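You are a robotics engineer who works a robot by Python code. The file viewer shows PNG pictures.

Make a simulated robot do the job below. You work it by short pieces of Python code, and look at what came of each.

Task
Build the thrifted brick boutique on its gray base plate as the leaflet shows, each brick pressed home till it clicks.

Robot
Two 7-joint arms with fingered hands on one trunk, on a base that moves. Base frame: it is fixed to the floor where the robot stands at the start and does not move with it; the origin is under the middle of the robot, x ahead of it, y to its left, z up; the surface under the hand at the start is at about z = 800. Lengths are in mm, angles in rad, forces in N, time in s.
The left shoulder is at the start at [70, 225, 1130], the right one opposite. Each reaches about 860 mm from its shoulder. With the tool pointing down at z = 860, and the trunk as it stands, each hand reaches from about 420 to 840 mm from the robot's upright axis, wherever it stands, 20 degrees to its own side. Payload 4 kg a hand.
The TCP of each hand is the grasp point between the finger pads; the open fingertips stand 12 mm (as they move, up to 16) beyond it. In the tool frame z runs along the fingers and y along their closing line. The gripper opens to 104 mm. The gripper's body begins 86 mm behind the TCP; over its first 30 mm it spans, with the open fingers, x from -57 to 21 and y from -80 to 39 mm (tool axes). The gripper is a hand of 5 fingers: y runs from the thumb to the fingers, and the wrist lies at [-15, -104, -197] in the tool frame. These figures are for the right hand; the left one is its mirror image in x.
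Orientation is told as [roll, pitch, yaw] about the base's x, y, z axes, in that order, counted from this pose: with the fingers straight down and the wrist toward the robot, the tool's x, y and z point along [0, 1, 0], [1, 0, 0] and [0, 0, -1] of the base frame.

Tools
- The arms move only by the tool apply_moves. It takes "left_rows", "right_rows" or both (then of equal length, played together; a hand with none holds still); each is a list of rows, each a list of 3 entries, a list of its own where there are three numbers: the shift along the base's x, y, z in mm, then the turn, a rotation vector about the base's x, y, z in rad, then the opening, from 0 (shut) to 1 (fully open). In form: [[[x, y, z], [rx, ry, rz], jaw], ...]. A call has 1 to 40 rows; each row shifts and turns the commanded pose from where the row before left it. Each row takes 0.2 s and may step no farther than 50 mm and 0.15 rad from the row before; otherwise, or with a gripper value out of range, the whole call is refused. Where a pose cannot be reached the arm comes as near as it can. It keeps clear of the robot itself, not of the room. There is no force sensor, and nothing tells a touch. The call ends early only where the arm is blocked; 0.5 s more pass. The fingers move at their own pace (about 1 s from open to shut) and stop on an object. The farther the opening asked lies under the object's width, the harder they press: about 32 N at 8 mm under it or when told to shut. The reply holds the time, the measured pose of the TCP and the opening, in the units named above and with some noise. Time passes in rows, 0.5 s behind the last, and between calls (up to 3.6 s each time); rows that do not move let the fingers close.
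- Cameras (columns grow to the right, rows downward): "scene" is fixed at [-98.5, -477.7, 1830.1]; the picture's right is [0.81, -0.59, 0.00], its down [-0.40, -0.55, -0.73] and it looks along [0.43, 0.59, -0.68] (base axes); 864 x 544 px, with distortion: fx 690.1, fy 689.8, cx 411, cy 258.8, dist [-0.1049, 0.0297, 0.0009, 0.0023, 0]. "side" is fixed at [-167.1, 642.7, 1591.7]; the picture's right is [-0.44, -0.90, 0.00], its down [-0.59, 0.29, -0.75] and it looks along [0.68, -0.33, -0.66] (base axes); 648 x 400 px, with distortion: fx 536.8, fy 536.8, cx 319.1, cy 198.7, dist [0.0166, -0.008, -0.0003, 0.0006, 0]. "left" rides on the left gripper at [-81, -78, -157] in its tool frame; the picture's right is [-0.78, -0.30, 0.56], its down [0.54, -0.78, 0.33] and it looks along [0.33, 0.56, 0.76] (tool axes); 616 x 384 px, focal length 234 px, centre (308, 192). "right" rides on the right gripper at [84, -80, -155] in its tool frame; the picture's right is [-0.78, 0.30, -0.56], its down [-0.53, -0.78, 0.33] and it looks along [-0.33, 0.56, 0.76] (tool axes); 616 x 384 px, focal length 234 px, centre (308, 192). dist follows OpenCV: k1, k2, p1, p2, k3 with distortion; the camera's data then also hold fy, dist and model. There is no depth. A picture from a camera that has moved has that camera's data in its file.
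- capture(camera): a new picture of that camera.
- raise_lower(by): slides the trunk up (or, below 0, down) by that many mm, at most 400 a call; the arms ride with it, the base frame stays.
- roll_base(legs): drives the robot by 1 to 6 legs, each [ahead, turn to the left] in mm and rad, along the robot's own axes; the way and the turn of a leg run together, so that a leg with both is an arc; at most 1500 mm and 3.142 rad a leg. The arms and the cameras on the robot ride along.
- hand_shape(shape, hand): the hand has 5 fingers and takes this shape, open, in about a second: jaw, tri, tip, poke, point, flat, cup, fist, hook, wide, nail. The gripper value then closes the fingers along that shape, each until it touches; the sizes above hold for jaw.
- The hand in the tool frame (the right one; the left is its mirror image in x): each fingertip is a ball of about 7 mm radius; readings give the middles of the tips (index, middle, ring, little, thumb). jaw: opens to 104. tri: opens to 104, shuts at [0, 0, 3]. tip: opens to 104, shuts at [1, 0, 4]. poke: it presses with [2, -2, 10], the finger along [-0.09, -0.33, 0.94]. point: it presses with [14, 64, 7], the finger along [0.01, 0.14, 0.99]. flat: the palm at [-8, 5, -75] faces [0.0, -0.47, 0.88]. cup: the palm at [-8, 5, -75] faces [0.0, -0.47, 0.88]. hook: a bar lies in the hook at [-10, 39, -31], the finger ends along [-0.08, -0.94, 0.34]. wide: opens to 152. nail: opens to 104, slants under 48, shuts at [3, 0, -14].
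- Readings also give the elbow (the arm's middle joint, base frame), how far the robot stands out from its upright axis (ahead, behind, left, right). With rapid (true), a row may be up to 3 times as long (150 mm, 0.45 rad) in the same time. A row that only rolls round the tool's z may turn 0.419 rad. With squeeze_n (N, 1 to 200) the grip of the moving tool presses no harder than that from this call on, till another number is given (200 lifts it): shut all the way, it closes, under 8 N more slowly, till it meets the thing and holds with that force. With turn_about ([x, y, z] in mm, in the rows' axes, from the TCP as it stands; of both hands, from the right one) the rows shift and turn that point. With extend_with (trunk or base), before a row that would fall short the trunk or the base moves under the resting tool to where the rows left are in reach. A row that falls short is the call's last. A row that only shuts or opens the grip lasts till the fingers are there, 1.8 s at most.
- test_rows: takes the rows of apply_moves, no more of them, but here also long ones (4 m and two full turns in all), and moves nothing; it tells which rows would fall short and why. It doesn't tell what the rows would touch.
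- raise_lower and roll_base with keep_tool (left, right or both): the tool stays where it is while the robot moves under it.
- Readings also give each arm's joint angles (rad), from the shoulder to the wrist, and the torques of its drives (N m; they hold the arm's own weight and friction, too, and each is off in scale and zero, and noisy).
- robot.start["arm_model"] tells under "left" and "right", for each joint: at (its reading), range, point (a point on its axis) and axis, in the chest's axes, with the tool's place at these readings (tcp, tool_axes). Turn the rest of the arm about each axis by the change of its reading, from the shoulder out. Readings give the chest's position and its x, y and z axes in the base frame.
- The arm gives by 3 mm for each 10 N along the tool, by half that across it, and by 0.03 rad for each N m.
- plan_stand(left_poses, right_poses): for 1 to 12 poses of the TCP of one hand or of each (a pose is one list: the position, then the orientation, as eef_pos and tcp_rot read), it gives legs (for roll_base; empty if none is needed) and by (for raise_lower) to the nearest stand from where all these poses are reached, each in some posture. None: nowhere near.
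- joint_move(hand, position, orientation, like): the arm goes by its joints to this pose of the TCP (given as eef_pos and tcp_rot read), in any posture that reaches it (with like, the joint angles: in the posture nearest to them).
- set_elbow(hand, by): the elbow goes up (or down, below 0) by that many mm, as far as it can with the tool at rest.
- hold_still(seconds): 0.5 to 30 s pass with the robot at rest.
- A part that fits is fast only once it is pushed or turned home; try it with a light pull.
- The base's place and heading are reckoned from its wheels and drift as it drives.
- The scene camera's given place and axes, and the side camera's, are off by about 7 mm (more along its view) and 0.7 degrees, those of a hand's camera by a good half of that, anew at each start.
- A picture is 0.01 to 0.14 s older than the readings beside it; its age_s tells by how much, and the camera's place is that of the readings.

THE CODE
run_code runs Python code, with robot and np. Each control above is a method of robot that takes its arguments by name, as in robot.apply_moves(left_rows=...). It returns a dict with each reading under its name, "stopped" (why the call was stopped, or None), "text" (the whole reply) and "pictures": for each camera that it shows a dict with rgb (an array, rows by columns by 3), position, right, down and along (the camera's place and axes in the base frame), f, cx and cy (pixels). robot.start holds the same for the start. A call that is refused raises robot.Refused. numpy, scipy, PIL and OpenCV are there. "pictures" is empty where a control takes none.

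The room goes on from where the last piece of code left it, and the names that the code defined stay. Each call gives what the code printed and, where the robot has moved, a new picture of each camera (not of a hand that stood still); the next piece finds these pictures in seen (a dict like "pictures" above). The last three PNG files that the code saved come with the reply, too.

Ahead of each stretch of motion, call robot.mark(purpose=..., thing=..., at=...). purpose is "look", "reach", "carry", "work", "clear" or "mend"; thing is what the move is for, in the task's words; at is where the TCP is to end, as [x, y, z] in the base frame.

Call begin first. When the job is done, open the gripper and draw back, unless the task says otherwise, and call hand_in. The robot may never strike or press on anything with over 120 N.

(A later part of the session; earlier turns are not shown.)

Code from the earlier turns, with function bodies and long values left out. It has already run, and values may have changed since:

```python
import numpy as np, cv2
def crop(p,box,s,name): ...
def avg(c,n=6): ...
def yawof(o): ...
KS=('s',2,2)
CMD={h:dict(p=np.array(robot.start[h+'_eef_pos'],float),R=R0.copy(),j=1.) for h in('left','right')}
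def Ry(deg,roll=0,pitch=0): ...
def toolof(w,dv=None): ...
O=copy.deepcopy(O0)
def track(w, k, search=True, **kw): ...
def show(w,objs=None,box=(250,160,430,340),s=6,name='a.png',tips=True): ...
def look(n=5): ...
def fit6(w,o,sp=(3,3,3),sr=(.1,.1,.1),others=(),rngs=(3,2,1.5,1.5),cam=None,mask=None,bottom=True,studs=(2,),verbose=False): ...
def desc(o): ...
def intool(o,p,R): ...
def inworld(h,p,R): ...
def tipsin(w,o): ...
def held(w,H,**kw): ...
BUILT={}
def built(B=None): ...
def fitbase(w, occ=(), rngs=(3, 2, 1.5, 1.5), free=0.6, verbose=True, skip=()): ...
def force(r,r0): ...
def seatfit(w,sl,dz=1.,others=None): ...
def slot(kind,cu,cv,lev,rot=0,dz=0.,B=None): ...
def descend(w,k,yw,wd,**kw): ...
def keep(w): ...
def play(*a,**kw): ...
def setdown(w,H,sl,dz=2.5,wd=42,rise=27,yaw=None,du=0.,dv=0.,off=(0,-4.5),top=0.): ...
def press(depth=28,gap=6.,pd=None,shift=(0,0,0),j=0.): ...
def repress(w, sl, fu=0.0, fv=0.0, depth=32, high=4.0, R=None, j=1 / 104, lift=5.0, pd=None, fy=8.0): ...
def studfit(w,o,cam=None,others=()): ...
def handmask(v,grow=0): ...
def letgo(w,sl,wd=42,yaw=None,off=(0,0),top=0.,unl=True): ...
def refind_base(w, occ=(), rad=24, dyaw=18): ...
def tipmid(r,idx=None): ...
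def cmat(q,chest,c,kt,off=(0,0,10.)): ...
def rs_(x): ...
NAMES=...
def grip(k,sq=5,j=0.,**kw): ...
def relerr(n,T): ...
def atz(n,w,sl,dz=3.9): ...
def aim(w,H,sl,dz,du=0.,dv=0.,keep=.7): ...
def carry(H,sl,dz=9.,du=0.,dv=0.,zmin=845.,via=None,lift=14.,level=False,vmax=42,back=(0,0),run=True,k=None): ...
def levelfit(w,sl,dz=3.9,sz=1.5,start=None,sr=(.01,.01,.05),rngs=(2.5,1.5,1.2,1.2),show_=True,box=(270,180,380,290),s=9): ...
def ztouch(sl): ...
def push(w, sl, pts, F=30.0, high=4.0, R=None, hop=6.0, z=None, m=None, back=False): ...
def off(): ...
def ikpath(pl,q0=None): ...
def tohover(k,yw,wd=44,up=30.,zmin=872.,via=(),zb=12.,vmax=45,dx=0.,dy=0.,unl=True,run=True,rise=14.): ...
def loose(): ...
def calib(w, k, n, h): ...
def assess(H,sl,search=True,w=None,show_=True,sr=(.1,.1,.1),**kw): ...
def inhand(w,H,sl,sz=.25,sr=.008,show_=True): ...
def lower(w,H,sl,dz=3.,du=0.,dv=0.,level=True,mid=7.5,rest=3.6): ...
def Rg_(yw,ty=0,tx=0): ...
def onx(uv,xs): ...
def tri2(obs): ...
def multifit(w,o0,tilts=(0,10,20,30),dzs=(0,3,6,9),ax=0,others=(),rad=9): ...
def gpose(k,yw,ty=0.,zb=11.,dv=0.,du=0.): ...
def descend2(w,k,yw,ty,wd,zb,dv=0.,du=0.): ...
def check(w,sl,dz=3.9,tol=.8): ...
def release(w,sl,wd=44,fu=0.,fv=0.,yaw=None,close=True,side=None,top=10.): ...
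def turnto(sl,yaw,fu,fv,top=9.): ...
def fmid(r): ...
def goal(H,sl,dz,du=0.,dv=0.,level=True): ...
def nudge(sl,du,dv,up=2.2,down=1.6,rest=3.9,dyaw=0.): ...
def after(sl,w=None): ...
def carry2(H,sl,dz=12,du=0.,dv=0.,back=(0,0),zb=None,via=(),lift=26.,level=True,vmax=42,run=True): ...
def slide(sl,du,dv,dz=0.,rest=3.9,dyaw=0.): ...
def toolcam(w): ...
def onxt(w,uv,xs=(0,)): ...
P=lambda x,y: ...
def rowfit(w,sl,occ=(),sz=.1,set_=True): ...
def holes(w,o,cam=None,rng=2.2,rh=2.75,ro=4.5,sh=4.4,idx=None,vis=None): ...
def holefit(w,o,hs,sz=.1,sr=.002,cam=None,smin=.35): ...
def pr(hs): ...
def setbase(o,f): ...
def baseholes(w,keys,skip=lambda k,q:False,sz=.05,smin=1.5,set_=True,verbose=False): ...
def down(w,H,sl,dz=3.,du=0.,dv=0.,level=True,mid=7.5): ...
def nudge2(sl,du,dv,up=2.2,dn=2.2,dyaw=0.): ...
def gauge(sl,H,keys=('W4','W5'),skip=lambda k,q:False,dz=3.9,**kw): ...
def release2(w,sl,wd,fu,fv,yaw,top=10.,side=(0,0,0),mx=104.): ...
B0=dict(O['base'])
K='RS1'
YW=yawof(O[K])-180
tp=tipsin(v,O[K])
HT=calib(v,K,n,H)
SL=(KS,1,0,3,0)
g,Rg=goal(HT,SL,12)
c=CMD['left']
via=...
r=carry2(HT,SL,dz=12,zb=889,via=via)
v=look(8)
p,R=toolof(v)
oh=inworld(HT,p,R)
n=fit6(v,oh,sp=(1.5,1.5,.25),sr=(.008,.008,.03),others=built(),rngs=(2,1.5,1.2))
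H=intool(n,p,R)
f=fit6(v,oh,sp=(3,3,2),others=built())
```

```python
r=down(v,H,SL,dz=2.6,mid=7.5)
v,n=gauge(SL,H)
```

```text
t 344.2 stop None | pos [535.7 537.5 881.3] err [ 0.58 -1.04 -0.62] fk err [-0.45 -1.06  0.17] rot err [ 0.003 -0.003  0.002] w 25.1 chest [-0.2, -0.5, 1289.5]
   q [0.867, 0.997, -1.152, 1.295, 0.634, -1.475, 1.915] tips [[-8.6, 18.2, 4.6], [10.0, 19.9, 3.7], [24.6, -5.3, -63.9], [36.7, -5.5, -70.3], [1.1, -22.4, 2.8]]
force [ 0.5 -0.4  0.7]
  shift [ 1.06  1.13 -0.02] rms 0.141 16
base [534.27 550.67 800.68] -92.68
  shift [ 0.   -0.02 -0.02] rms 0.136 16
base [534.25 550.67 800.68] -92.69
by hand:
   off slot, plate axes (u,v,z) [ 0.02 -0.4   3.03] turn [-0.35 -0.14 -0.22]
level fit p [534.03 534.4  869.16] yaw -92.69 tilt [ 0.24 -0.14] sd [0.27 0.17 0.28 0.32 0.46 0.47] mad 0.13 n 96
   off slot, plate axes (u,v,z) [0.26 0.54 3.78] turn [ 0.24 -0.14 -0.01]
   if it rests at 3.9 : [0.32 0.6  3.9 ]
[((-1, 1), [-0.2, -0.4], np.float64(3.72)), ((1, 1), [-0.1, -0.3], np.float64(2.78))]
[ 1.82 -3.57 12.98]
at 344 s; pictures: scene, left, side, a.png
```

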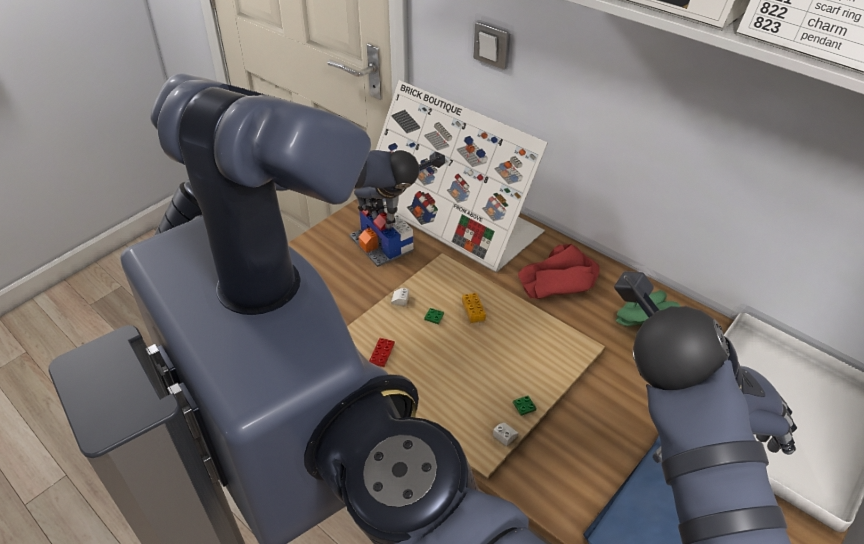

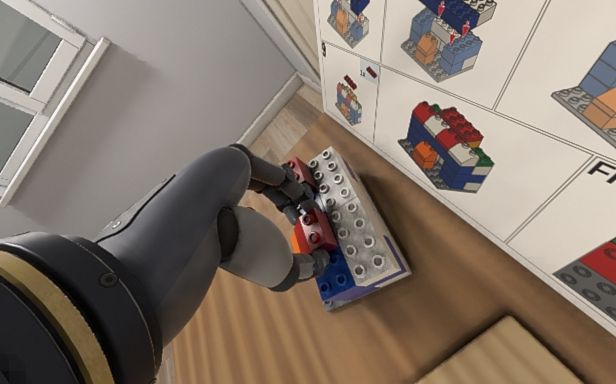

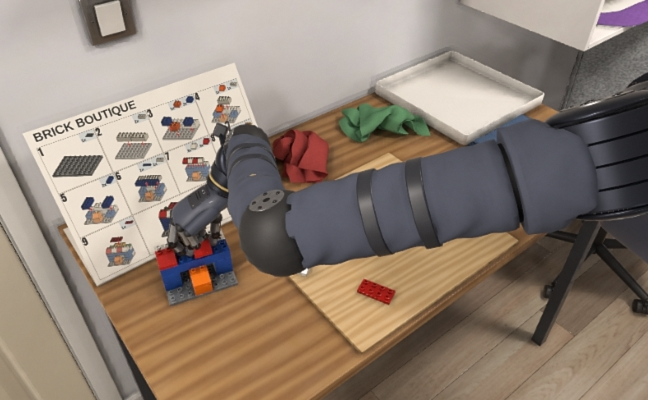

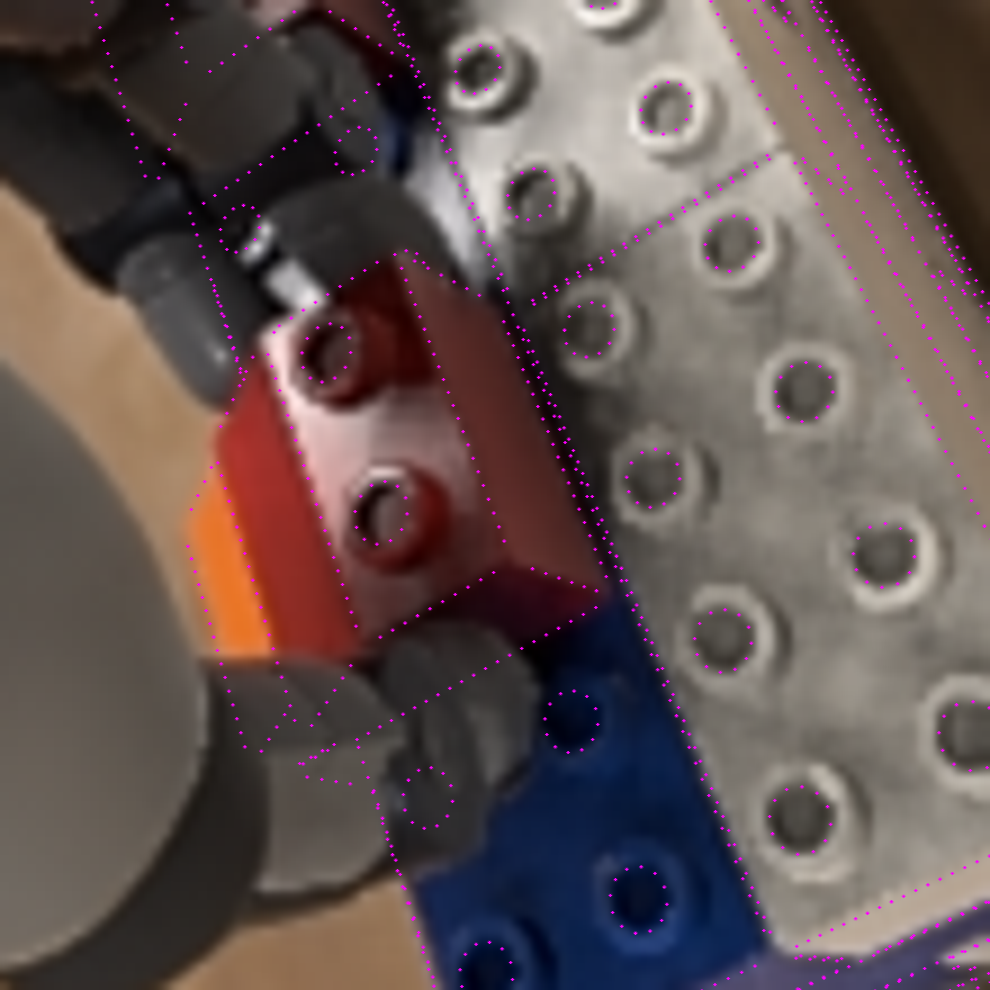

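```python
v=look(10); baseholes(v,['W4','W5'],sz=2); fitbase(v,[slot(*SL,dz=3.9)],free=1.5); baseholes(v,['W4','W5'])
p,R=toolof(v); relerr(inworld(H,p,R),slot(*SL))
n=levelfit(v,SL,3.9,sz=.1,show_=False); n=levelfit(v,SL,3.9,sz=2,sr=(.05,.05,.05),show_=False); print(studfit(v,slot(*SL,dz=3.9),others=built()))
show(v,[slot(*SL,dz=3.9)]+built(),box=(285,195,355,265),s=14,tips=False)
```

```text
shift [-0.22 -0.08 -0.41] rms 0.137 16
base [534.18 550.89 800.68] -92.68
  shift [ 0.   -0.01 -0.39] rms 0.12 16
base [534.17 550.89 800.68] -92.7
base moved [-0.17  0.23] 0.02 dv [ 0.018 -0.026  1.061 -0.001  0.001 -0.   ] mads {'base': (20, 0.33), 'W1': (53, 0.1), 'W2': (29, 0.13), 'B22a': (17, 0.25), 'OS': (4, 0.2), 'W3': (35, 0.51), 'B24b': (59, 0.2), 'B24a': (16, 0.2), 'W5': (178, 0.19), 'W4': (212, 0.3), 'B28': (131, 0.23), 'RS2': (20, 0.16)}
  shift [-0.09  0.05  0.02] rms 0.155 16
base [534.06 551.21 800.68] -92.73
  shift [ 0.   -0.01  0.02] rms 0.152 16
base [534.05 551.2  800.68] -92.72
   off slot, plate axes (u,v,z) [ 0.57 -0.15  4.09] turn [-0.41 -0.17 -0.19]
level fit p [533.59 534.85 869.27] yaw -92.62 tilt [ 0.21 -0.13] sd [0.24 0.11 0.1  0.31 0.46 0.47] mad 0.12 n 97
   off slot, plate axes (u,v,z) [0.36 0.32 3.9 ] turn [ 0.21 -0.13  0.11]
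   if it rests at 3.9 : [0.36 0.32 3.9 ]
level fit p [533.55 534.78 869.17] yaw -92.48 tilt [ 0.35 -0.46] sd [0.47 0.38 0.73 0.37 0.77 0.52] mad 0.14 n 97
   off slot, plate axes (u,v,z) [0.43 0.28 3.8 ] turn [ 0.35 -0.46  0.24]
   if it rests at 3.9 : [0.48 0.34 3.9 ]
{(1, 1): [0.01, -0.11]}
at 344 s; pictures: a.png
```

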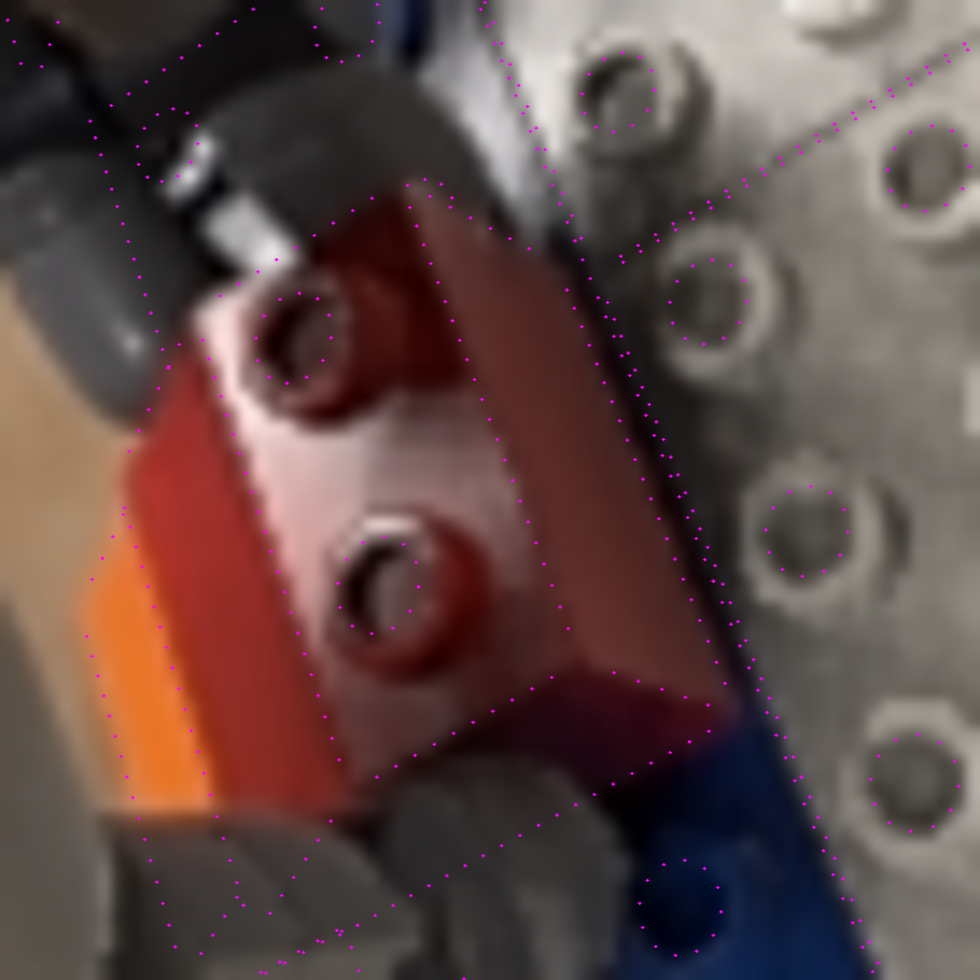

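```python
r=release2(v,SL,42,0,4.5,yawof(O['base'])+90); rfree=r
v=look(8); baseholes(v,['W4','W5','B28'],smin=2.2); fitbase(v,[slot(*SL,dz=3.9)],free=1.5); baseholes(v,['W4','W5','B28'],smin=2.2)
n=levelfit(v,SL,3.9,sz=.3,box=(260,170,400,310),s=7)
```

```text
17 every row is in reach
left fingertips at the last pose, as n
t 348.9 stop None | pos [534.2 534.6 910.2] err [-0.67 -1.33  1.41] fk err [ 0.42 -1.95  0.87] rot err [-0.003 -0.002  0.007] w 0.1 chest [-0.3, -0.5, 1290.0]
   q [0.829, 1.33, -1.225, 1.365, 1.506, -0.517, -0.035] tips [[-9.0, 3.7, 3.9], [8.5, 3.7, 3.0], [25.2, -7.2, -56.5], [36.2, -7.6, -62.8], [-0.2, -4.9, 1.8]]
  shift [-0.96 -0.89 -0.  ] rms 0.312 6
base [533.2  552.21 800.68] -93.71
  shift [ 0.61 -1.02  0.01] rms 0.461 10
base [532.15 551.67 800.68] -92.64
base moved [0.16 0.05] -0.05 dv [-0.017 -0.006 -0.091  0.002 -0.003  0.   ] mads {'base': (191, 0.16), 'W1': (14, 0.38), 'O22': (32, 0.6), 'B22a': (30, 0.42), 'B22b': (16, 0.29), 'OS': (92, 0.14), 'B24b': (47, 0.44), 'B24a': (17, 0.46), 'W4': (119, 0.14), 'B28': (167, 0.33), 'RS2': (16, 0.12)}
  shift [ 0.05 -0.16  0.  ] rms 0.187 9
base [532.15 551.68 800.68] -92.59
  shift [-0.   -0.03  0.  ] rms 0.176 9
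base [532.12 551.68 800.68] -92.58
level fit p [531.44 535.71 869.35] yaw -92.37 tilt [-0.46  0.02] sd [0.2  0.16 0.29 0.49 0.45 0.44] mad 0.18 n 100
   off slot, plate axes (u,v,z) [-0.01  0.04  3.97] turn [-0.46  0.01  0.21]
   if it rests at 3.9 : [-0.04  0.07  3.9 ]
at 349 s; pictures: scene, left, side, a.png
```

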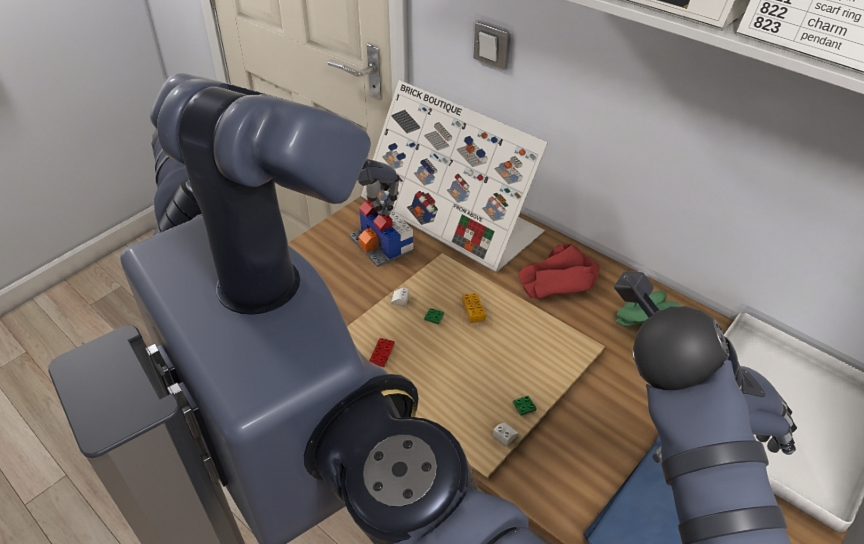

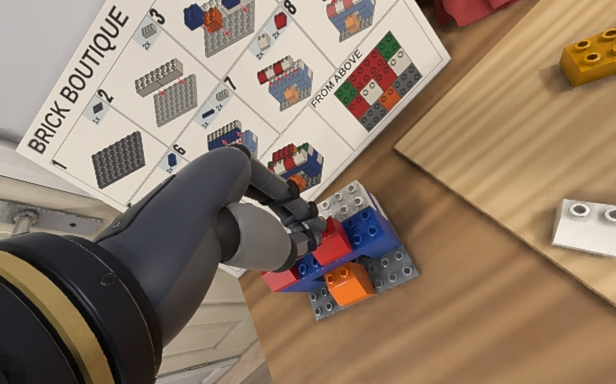

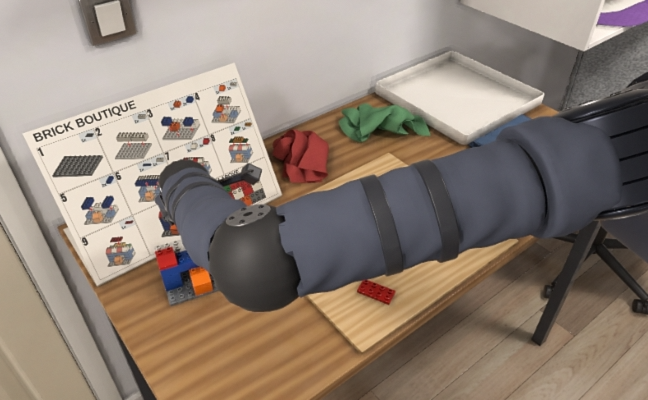

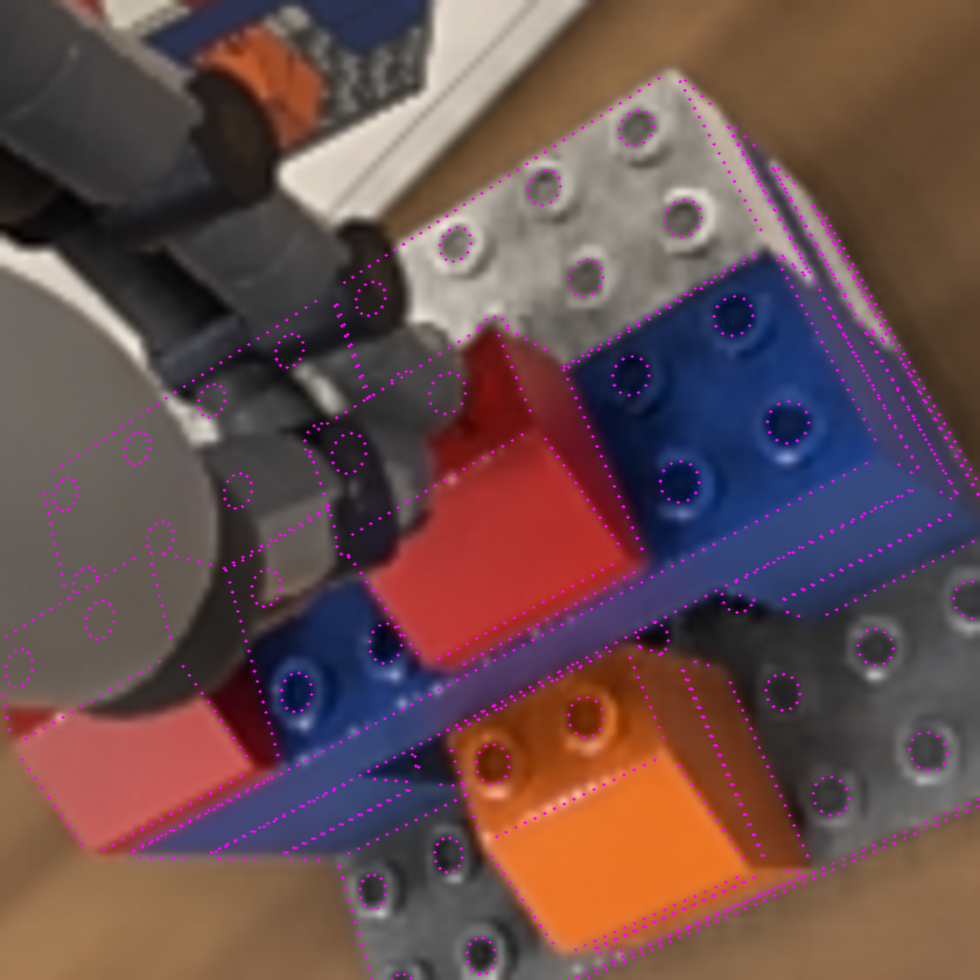

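```python
B0=dict(O['base'])
push(v,SL,[(0,4.5)],F=35,m=fmid(rfree)*[1,.7,0])
v=look(8); refind_base(v,rad=3,dyaw=1.5); fitbase(v,[slot(*SL)],free=1.5); fitbase(v,[slot(*SL)],free=1.5)
n=levelfit(v,SL,0.,sr=(.05,.05,.05),sz=3,show_=False); seatfit(v,SL); print(tipsin(v,slot(*SL)))
crop(v,(260,190,380,300),8,'b.png')
s2=avg('scene',8); crop(s2,(340,185,430,270),10,'c.png')
```

```text
t 350.6 stop None | pos [531.2 536.7 894.1] err [ 4.79 -1.9  19.11] fk err [ 3.73 -3.94 16.81] rot err [-0.006 -0.032  0.011] w 0.1 chest [-3.7, -4.5, 1291.3]
   q [0.777, 1.314, -1.222, 1.328, 1.55, -0.44, -0.082] tips [[-7.9, 0.7, 2.8], [9.0, 0.5, 1.3], [24.8, -3.8, -65.7], [37.5, -4.7, -70.7], [1.6, -5.7, 3.4]]
force [ 1.  -1.8 28.2] rows 6
base -> [533.616 550.183 800.676] -92.5755136675236
base moved [-0.44  0.9 ] 0.17 dv [ 0.049 -0.1    0.716  0.002 -0.001 -0.   ] mads {'base': (199, 0.2), 'W1': (15, 0.35), 'O22': (34, 0.81), 'B22a': (33, 0.49), 'B22b': (17, 0.51), 'OS': (96, 0.23), 'B24b': (50, 0.3), 'B24a': (17, 0.59), 'W4': (115, 0.13), 'B28': (127, 0.31)}
base moved [-0.05  0.09] 0.0 dv [ 0.005 -0.01   0.713  0.002 -0.001 -0.   ] mads {'base': (199, 0.2), 'W1': (15, 0.35), 'O22': (34, 0.81), 'B22a': (33, 0.49), 'B22b': (17, 0.51), 'OS': (96, 0.23), 'B24b': (50, 0.3), 'B24a': (17, 0.6), 'W4': (116, 0.13), 'B28': (128, 0.31)}
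level fit p [533.07 535.87 864.33] yaw -92.06 tilt [-0.16  0.41] sd [0.58 0.89 1.95 1.97 1.37 0.61] mad 0.08 n 49
   off slot, plate axes (u,v,z) [-0.71  0.58 -1.05] turn [-0.16  0.41  0.35]
   if it rests at 0.0 : [-0.21  0.04  0.  ]
   seat dz -0.59 tilt [-1.8 -0.9] mad 0.17 | level: dz 0.30 mad 0.20 n 88
[[7.3, -0.5, 25.8], [-9.6, -0.8, 27.2], [-2.1, -6.9, 24.9]]
at 351 s; pictures: scene, right, left, side, b.png, c.png
```

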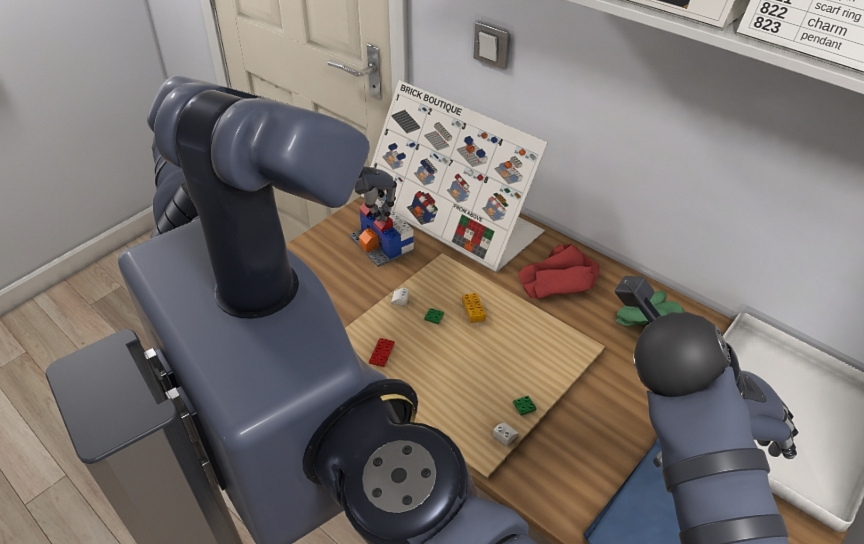

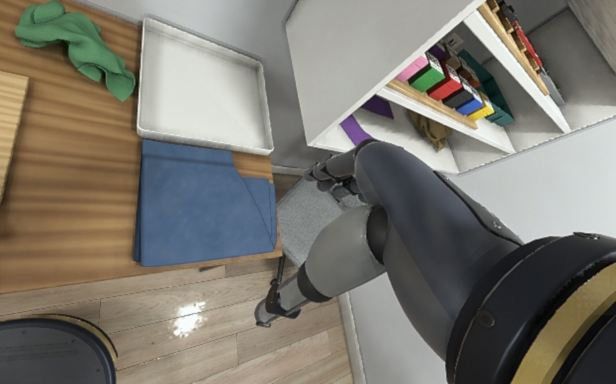

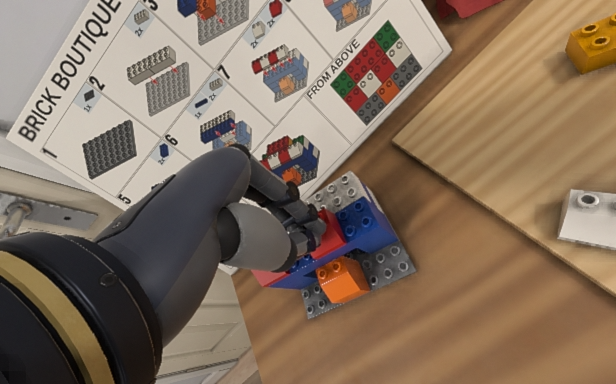

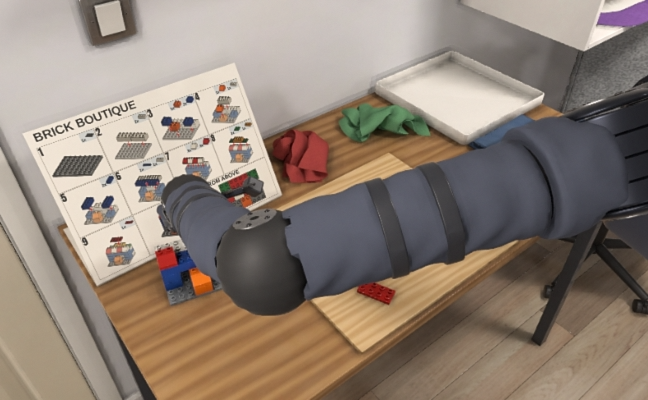

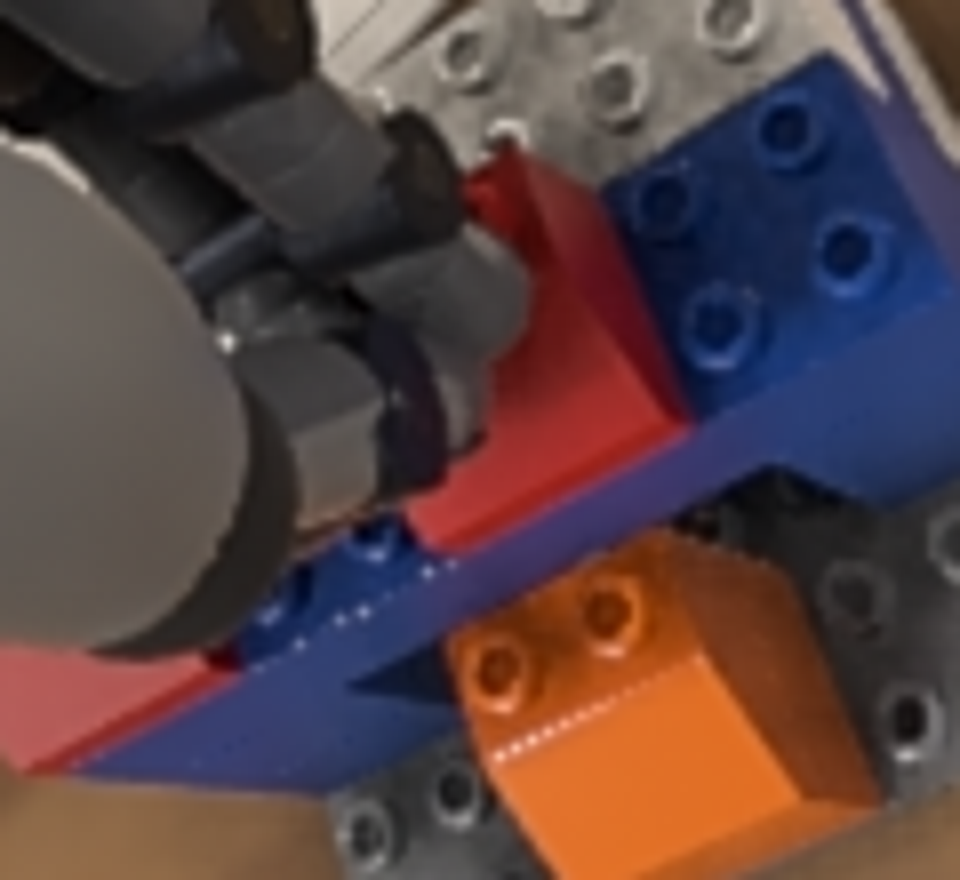

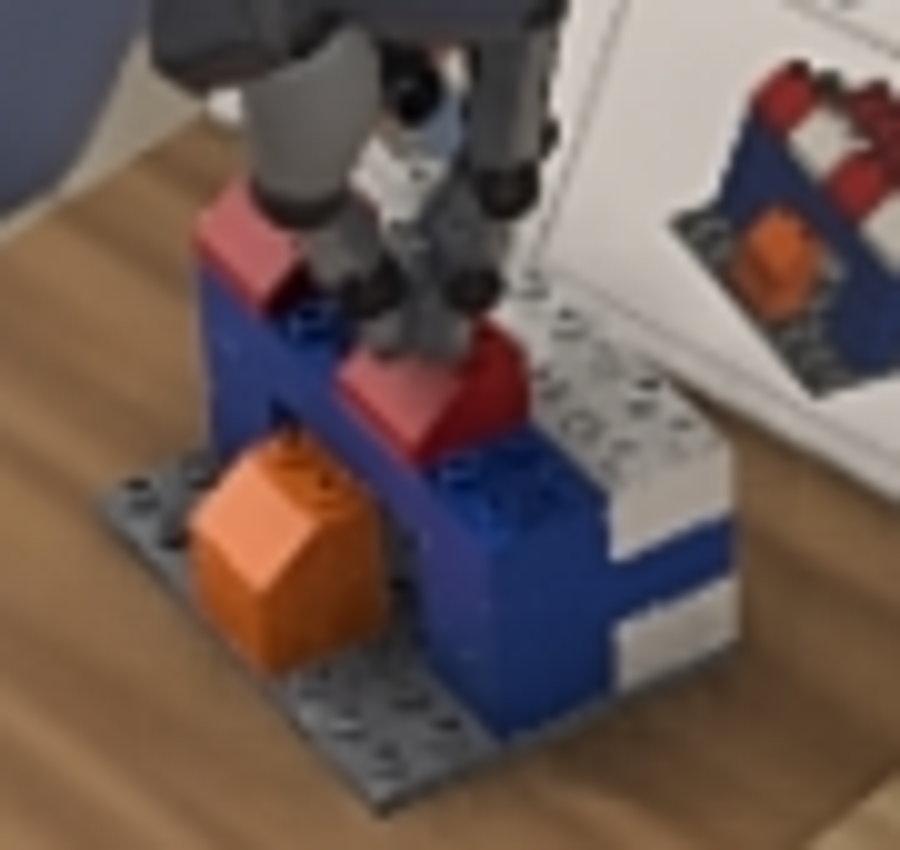

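```python
BUILT[K]=SL; O[K]['on']='plate'
K='WS1'; YW=yawof(O[K])+90
r=tohover(K,YW,wd=26,zb=24.6,up=20,zmin=914,dx=0,dy=10.5,via=[(np.array([500,460,908.]),Ry(-25),None)])
v=look(8); track(v,K); print(desc(O[K])); show(v,loose(),box=(260,170,400,310),s=7); print(tipsin(v,O[K])); pr(holes(v,O[K]))
```

```text
rows 14 clear {} (True, np.float64(0.85), array([ 0.7 ,  1.28, -1.25,  1.64,  1.78, -0.53, -0.78]))
every row is in reach
t 353.8 stop None | pos [466.5 363.1 859.4] err [ 0.3  -0.26  0.75] fk err [ 0.21 -1.01  0.93] rot err [ 0.003 -0.002  0.005] w 25.0 chest [-0.5, -0.1, 1291.0]
   q [0.709, 1.279, -1.26, 1.644, 1.768, -0.518, -0.763] tips [[-9.8, 20.1, 4.5], [9.0, 20.0, 4.1], [24.9, -7.1, -55.0], [35.0, -8.8, -62.1], [-0.4, -20.7, 3.2]]
n 706 mad 0.143
WS1 moved [-0.49 -0.41] -0.74 now [458.76 369.94 810.35] -137.03 dv [-0.227 -0.304  0.034 -0.001  0.001  0.001]
  mads {'Y': 0.12, 'G1': 0.12, 'RP': 0.17, 'WS1': 0.13}
p [458.76 369.94 810.35] yaw -137.03 tilt [0. 0.]
[[9.7, 30.8, 44.5], [-9.1, 30.3, 44.9], [1.1, -10.2, 45.8]]
[((-1, 1), [-0.0, 0.1], np.float64(2.14)), ((1, 1), [0.1, -0.0], np.float64(2.85))]
at 354 s; pictures: scene, right, left, side, a.png
```

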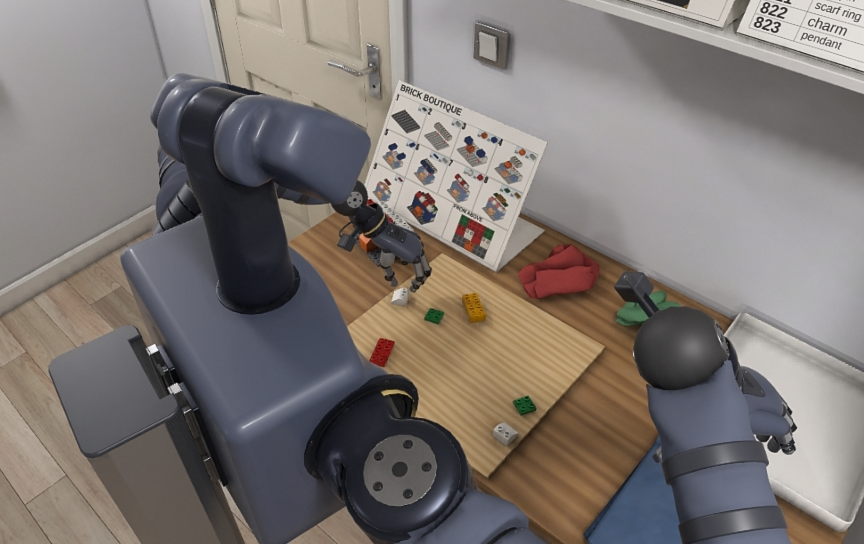

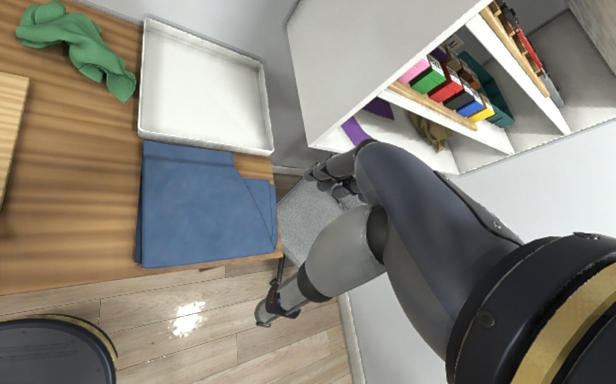

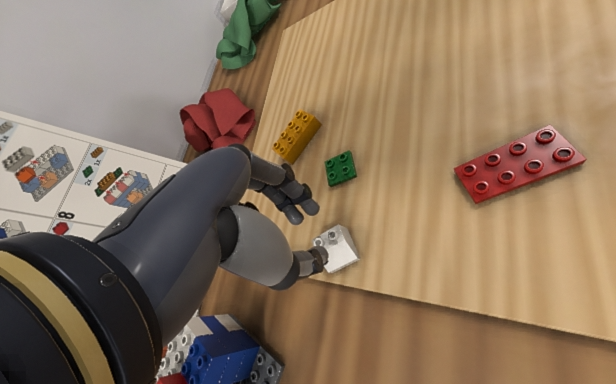

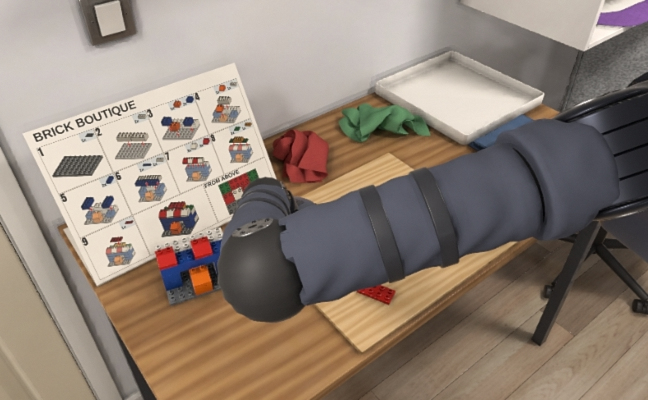

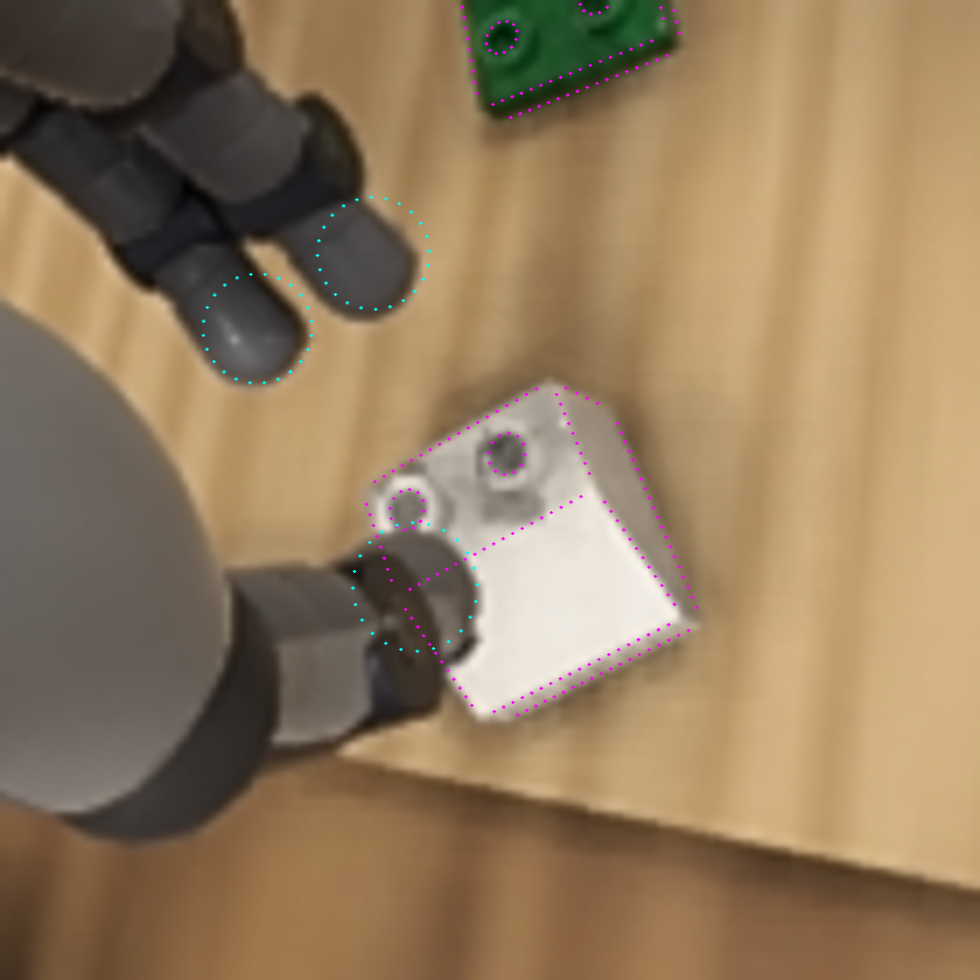

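```python
YW=yawof(O[K])+90
r=descend(v,K,YW,26,zb=24.3,dx=0,dy=10.5)
v=look(8); track(v,K); tp=tipsin(v,O[K]); print(tp); show(v,loose(),box=(260,170,400,310),s=7)
```

```text
clear {}
t 355.2 stop None | pos [467.2 362.8 838.5] err [ 0.97 -0.25  0.29] fk err [ 0.01 -0.35  0.71] rot err [-0.    -0.004  0.01 ] w 25.0 chest [0.7, 0.5, 1289.1]
   q [0.724, 1.251, -1.318, 1.599, 1.819, -0.485, -0.831] tips [[-9.8, 20.1, 4.5], [9.0, 20.0, 4.1], [24.9, -7.1, -55.0], [35.0, -8.8, -62.1], [-0.4, -20.7, 3.2]]
n 732 mad 0.145
WS1 moved [-0.01  0.13] 0.39 now [458.75 370.07 810.35] -136.64 dv [-1.167 -0.048  0.678 -0.001  0.001  0.001]
  mads {'Y': 0.11, 'G1': 0.12, 'RP': 0.18, 'WS1': 0.12}
[[10.4, 30.3, 24.5], [-8.4, 30.1, 24.9], [1.1, -10.6, 25.7]]
at 355 s; pictures: scene, left, side, a.png
```

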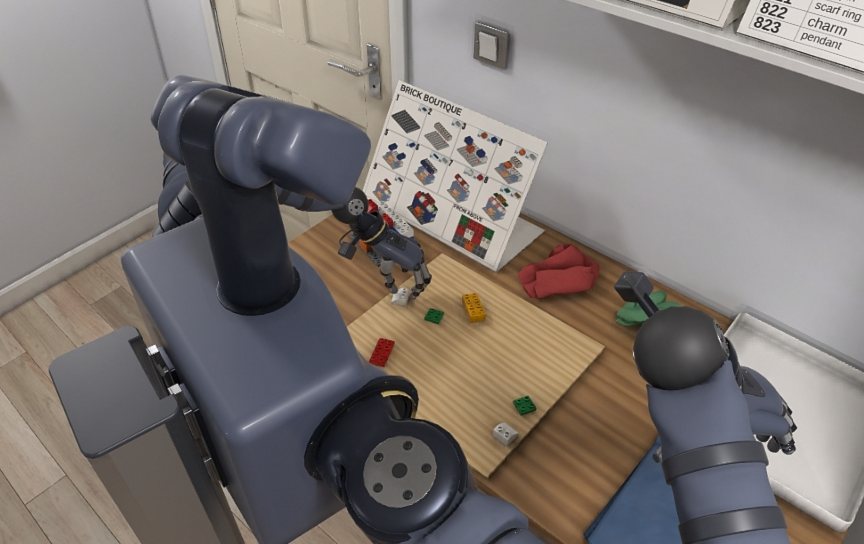

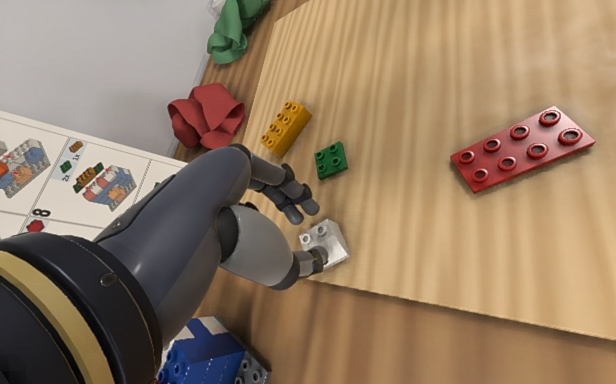

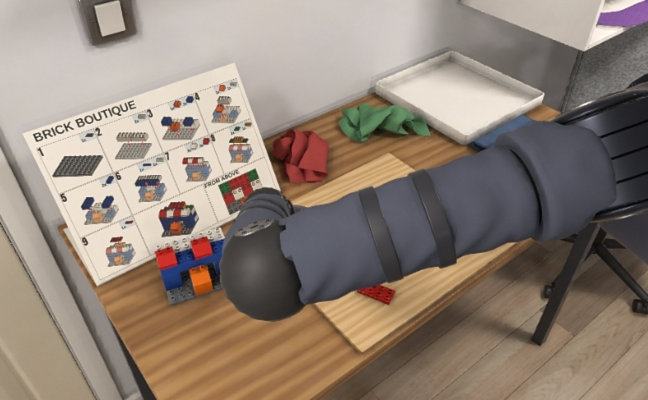

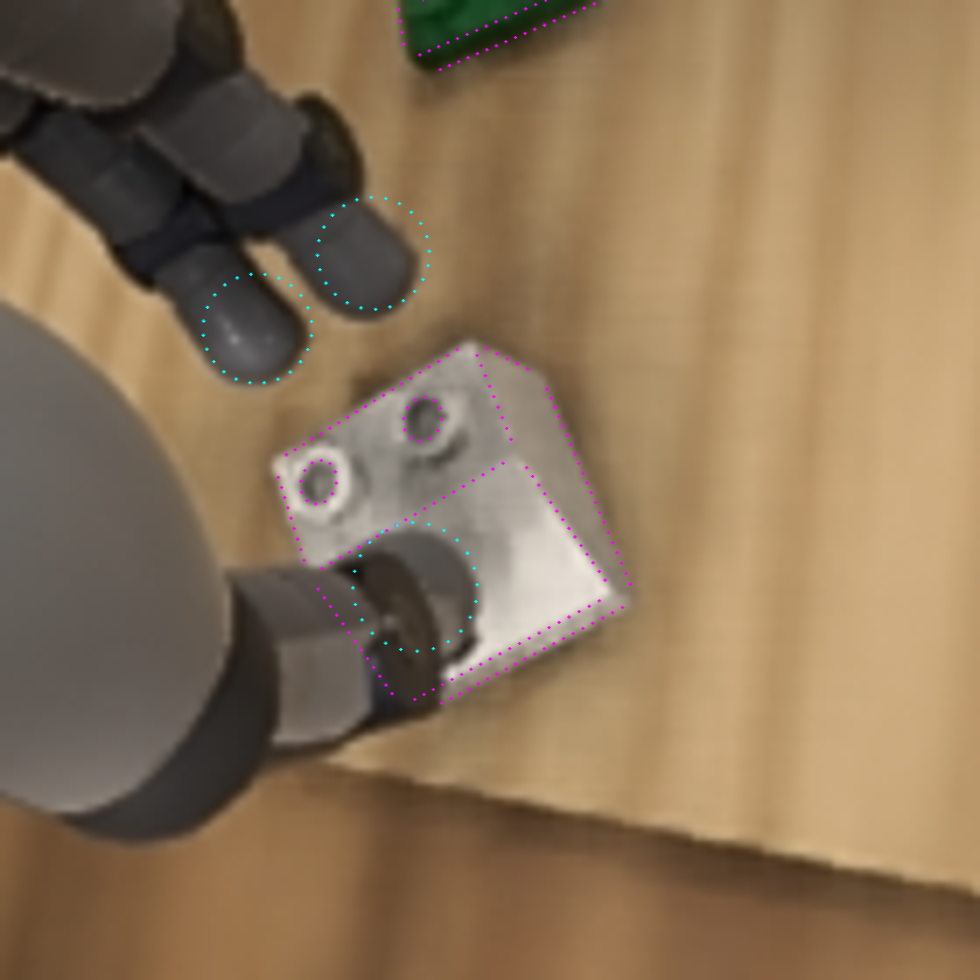

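```python
c=CMD['left']; p,R=toolof(v); H0=intool(O[K],p,R); q=c['p']+[0,0,-.8]+O[K]['R']@[-.6,0,0]
r=play([(q,c['R'],c['j']),(q,c['R'],0.)],squeeze_n=4); O[K]['on']='hand'; rb=v['read']
w=look(8); w['dv']=v['dv'].copy(); n,H=held(w,H0); v=w; show(v,[n],box=(260,170,400,310),s=7); print(force(r,rb).round(1))
```

```text
t 356.7 stop None | pos [467.6 362.6 838.9] err [ 0.93 -0.86  1.49] fk err [-0.38 -0.77  1.14] rot err [ 0.001 -0.005  0.01 ] w 0.0 chest [0.4, 0.1, 1289.1]
   q [0.724, 1.25, -1.318, 1.597, 1.819, -0.485, -0.833] tips [[-8.2, 6.7, 4.3], [8.7, 9.3, 5.2], [24.9, -7.1, -55.0], [36.4, -7.7, -62.6], [-0.2, -8.4, 3.1]]
held p [457.94 370.64 810.25] yaw -138.07 tilt [-1.01  0.06] sd [0.36 0.24 0.84 0.88 0.51 0.37] mad 0.04 n 105
   in tool [  0.35 -11.38  29.2 ] tips in brick [[8.1, 17.8, 25.2], [-8.9, 20.0, 24.4], [0.5, 2.5, 26.2]]
[-0.5  0.1  3.6]
at 357 s; pictures: scene, left, side, a.png
```

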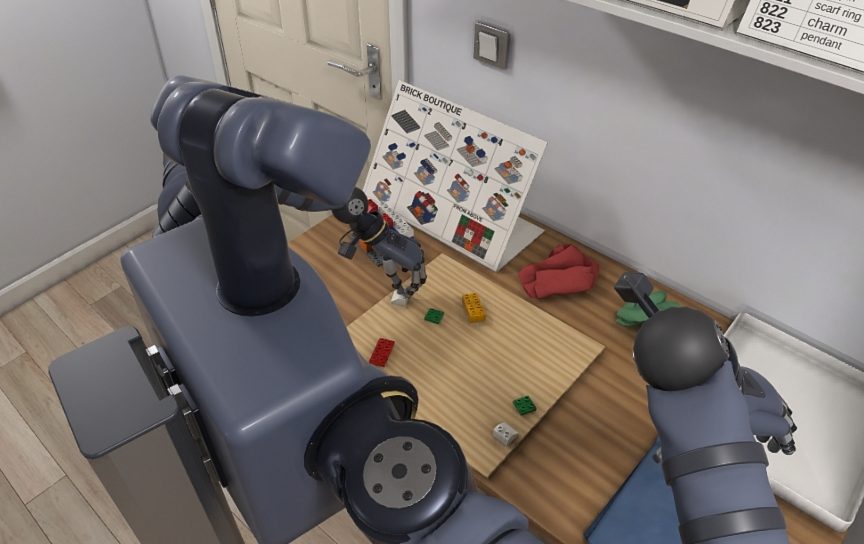

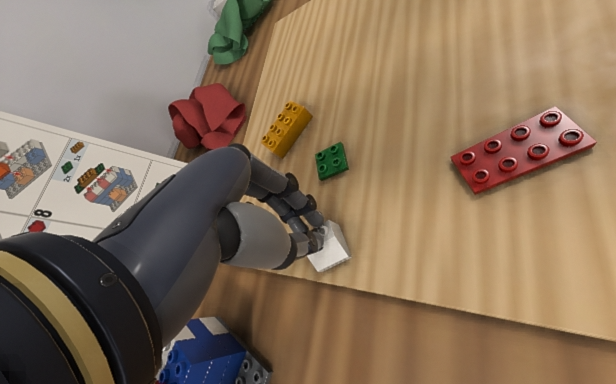

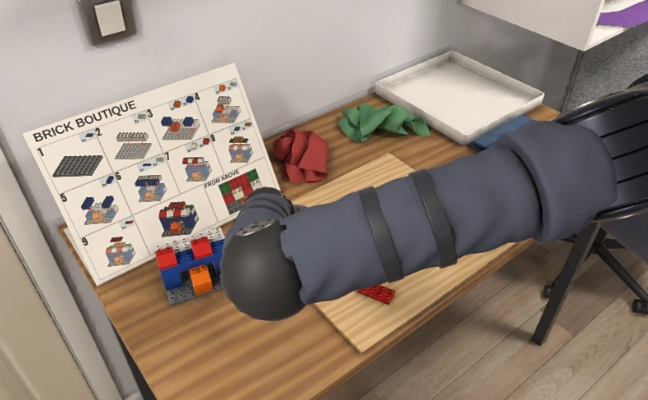

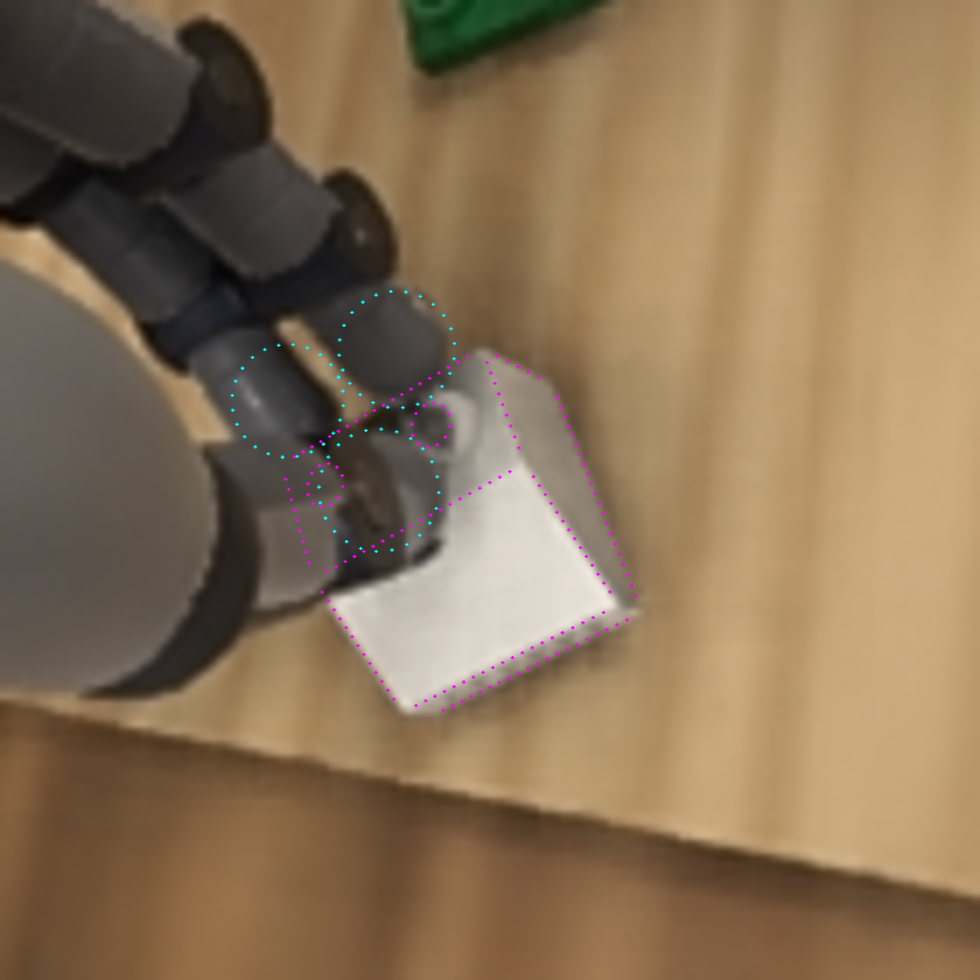

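```python
HT=calib(v,K,n,H); Hb=H
SL=(KS,-1,0,3,0); g,Rg=goal(HT,SL,3.9)
robot.mark(purpose='carry',thing=NAMES[K],at=[float(a) for a in g])
c=CMD['left']; r=play([(c['p']+[0,0,d],c['R'],0.) for d in (2,4.5,7.5)])
w=look(8); w['dv']=v['dv'].copy(); n,H=held(w,HT); v=w; show(v,[n],box=(260,170,400,310),s=7)
s2=avg('scene',8); crop(s2,(375,265,435,320),14,'c.png')
```

```text
n 712 mad 0.144
WS1 moved [ 0.54 -0.33] -0.09 now [458.47 370.31 810.35] -138.16 dv [-0.973 -0.249  1.245 -0.002 -0.     0.001]
  mads {'Y': 0.13, 'G1': 0.12, 'RP': 0.2, 'WS1': 0.07}
in tool [  0.5  -11.09  29.66] bias [0.14 0.3  0.43]
t 357.6 stop None | pos [466.9 362.9 843.9] err [ 0.23 -0.56 -1.01] fk err [ 0.99 -0.49  0.38] rot err [ 0.003 -0.002  0.011] w 0.0 chest [0.7, 0.4, 1289.0]
   q [0.733, 1.26, -1.314, 1.611, 1.81, -0.494, -0.815] tips [[-9.1, 4.7, 4.4], [9.0, 5.4, 2.9], [25.6, -6.2, -62.0], [35.8, -6.2, -67.7], [0.8, -4.4, 2.1]]
held p [457.81 371.94 812.16] yaw -141.73 tilt [-0.41  0.55] sd [0.37 0.19 0.79 0.71 0.5  0.37] mad 0.07 n 123
   in tool [  0.97 -12.32  33.52] tips in brick [[8.2, 17.6, 29.3], [-9.9, 16.6, 30.7], [-0.8, 7.6, 31.5]]
at 358 s; pictures: scene, left, side, a.png, c.png
```

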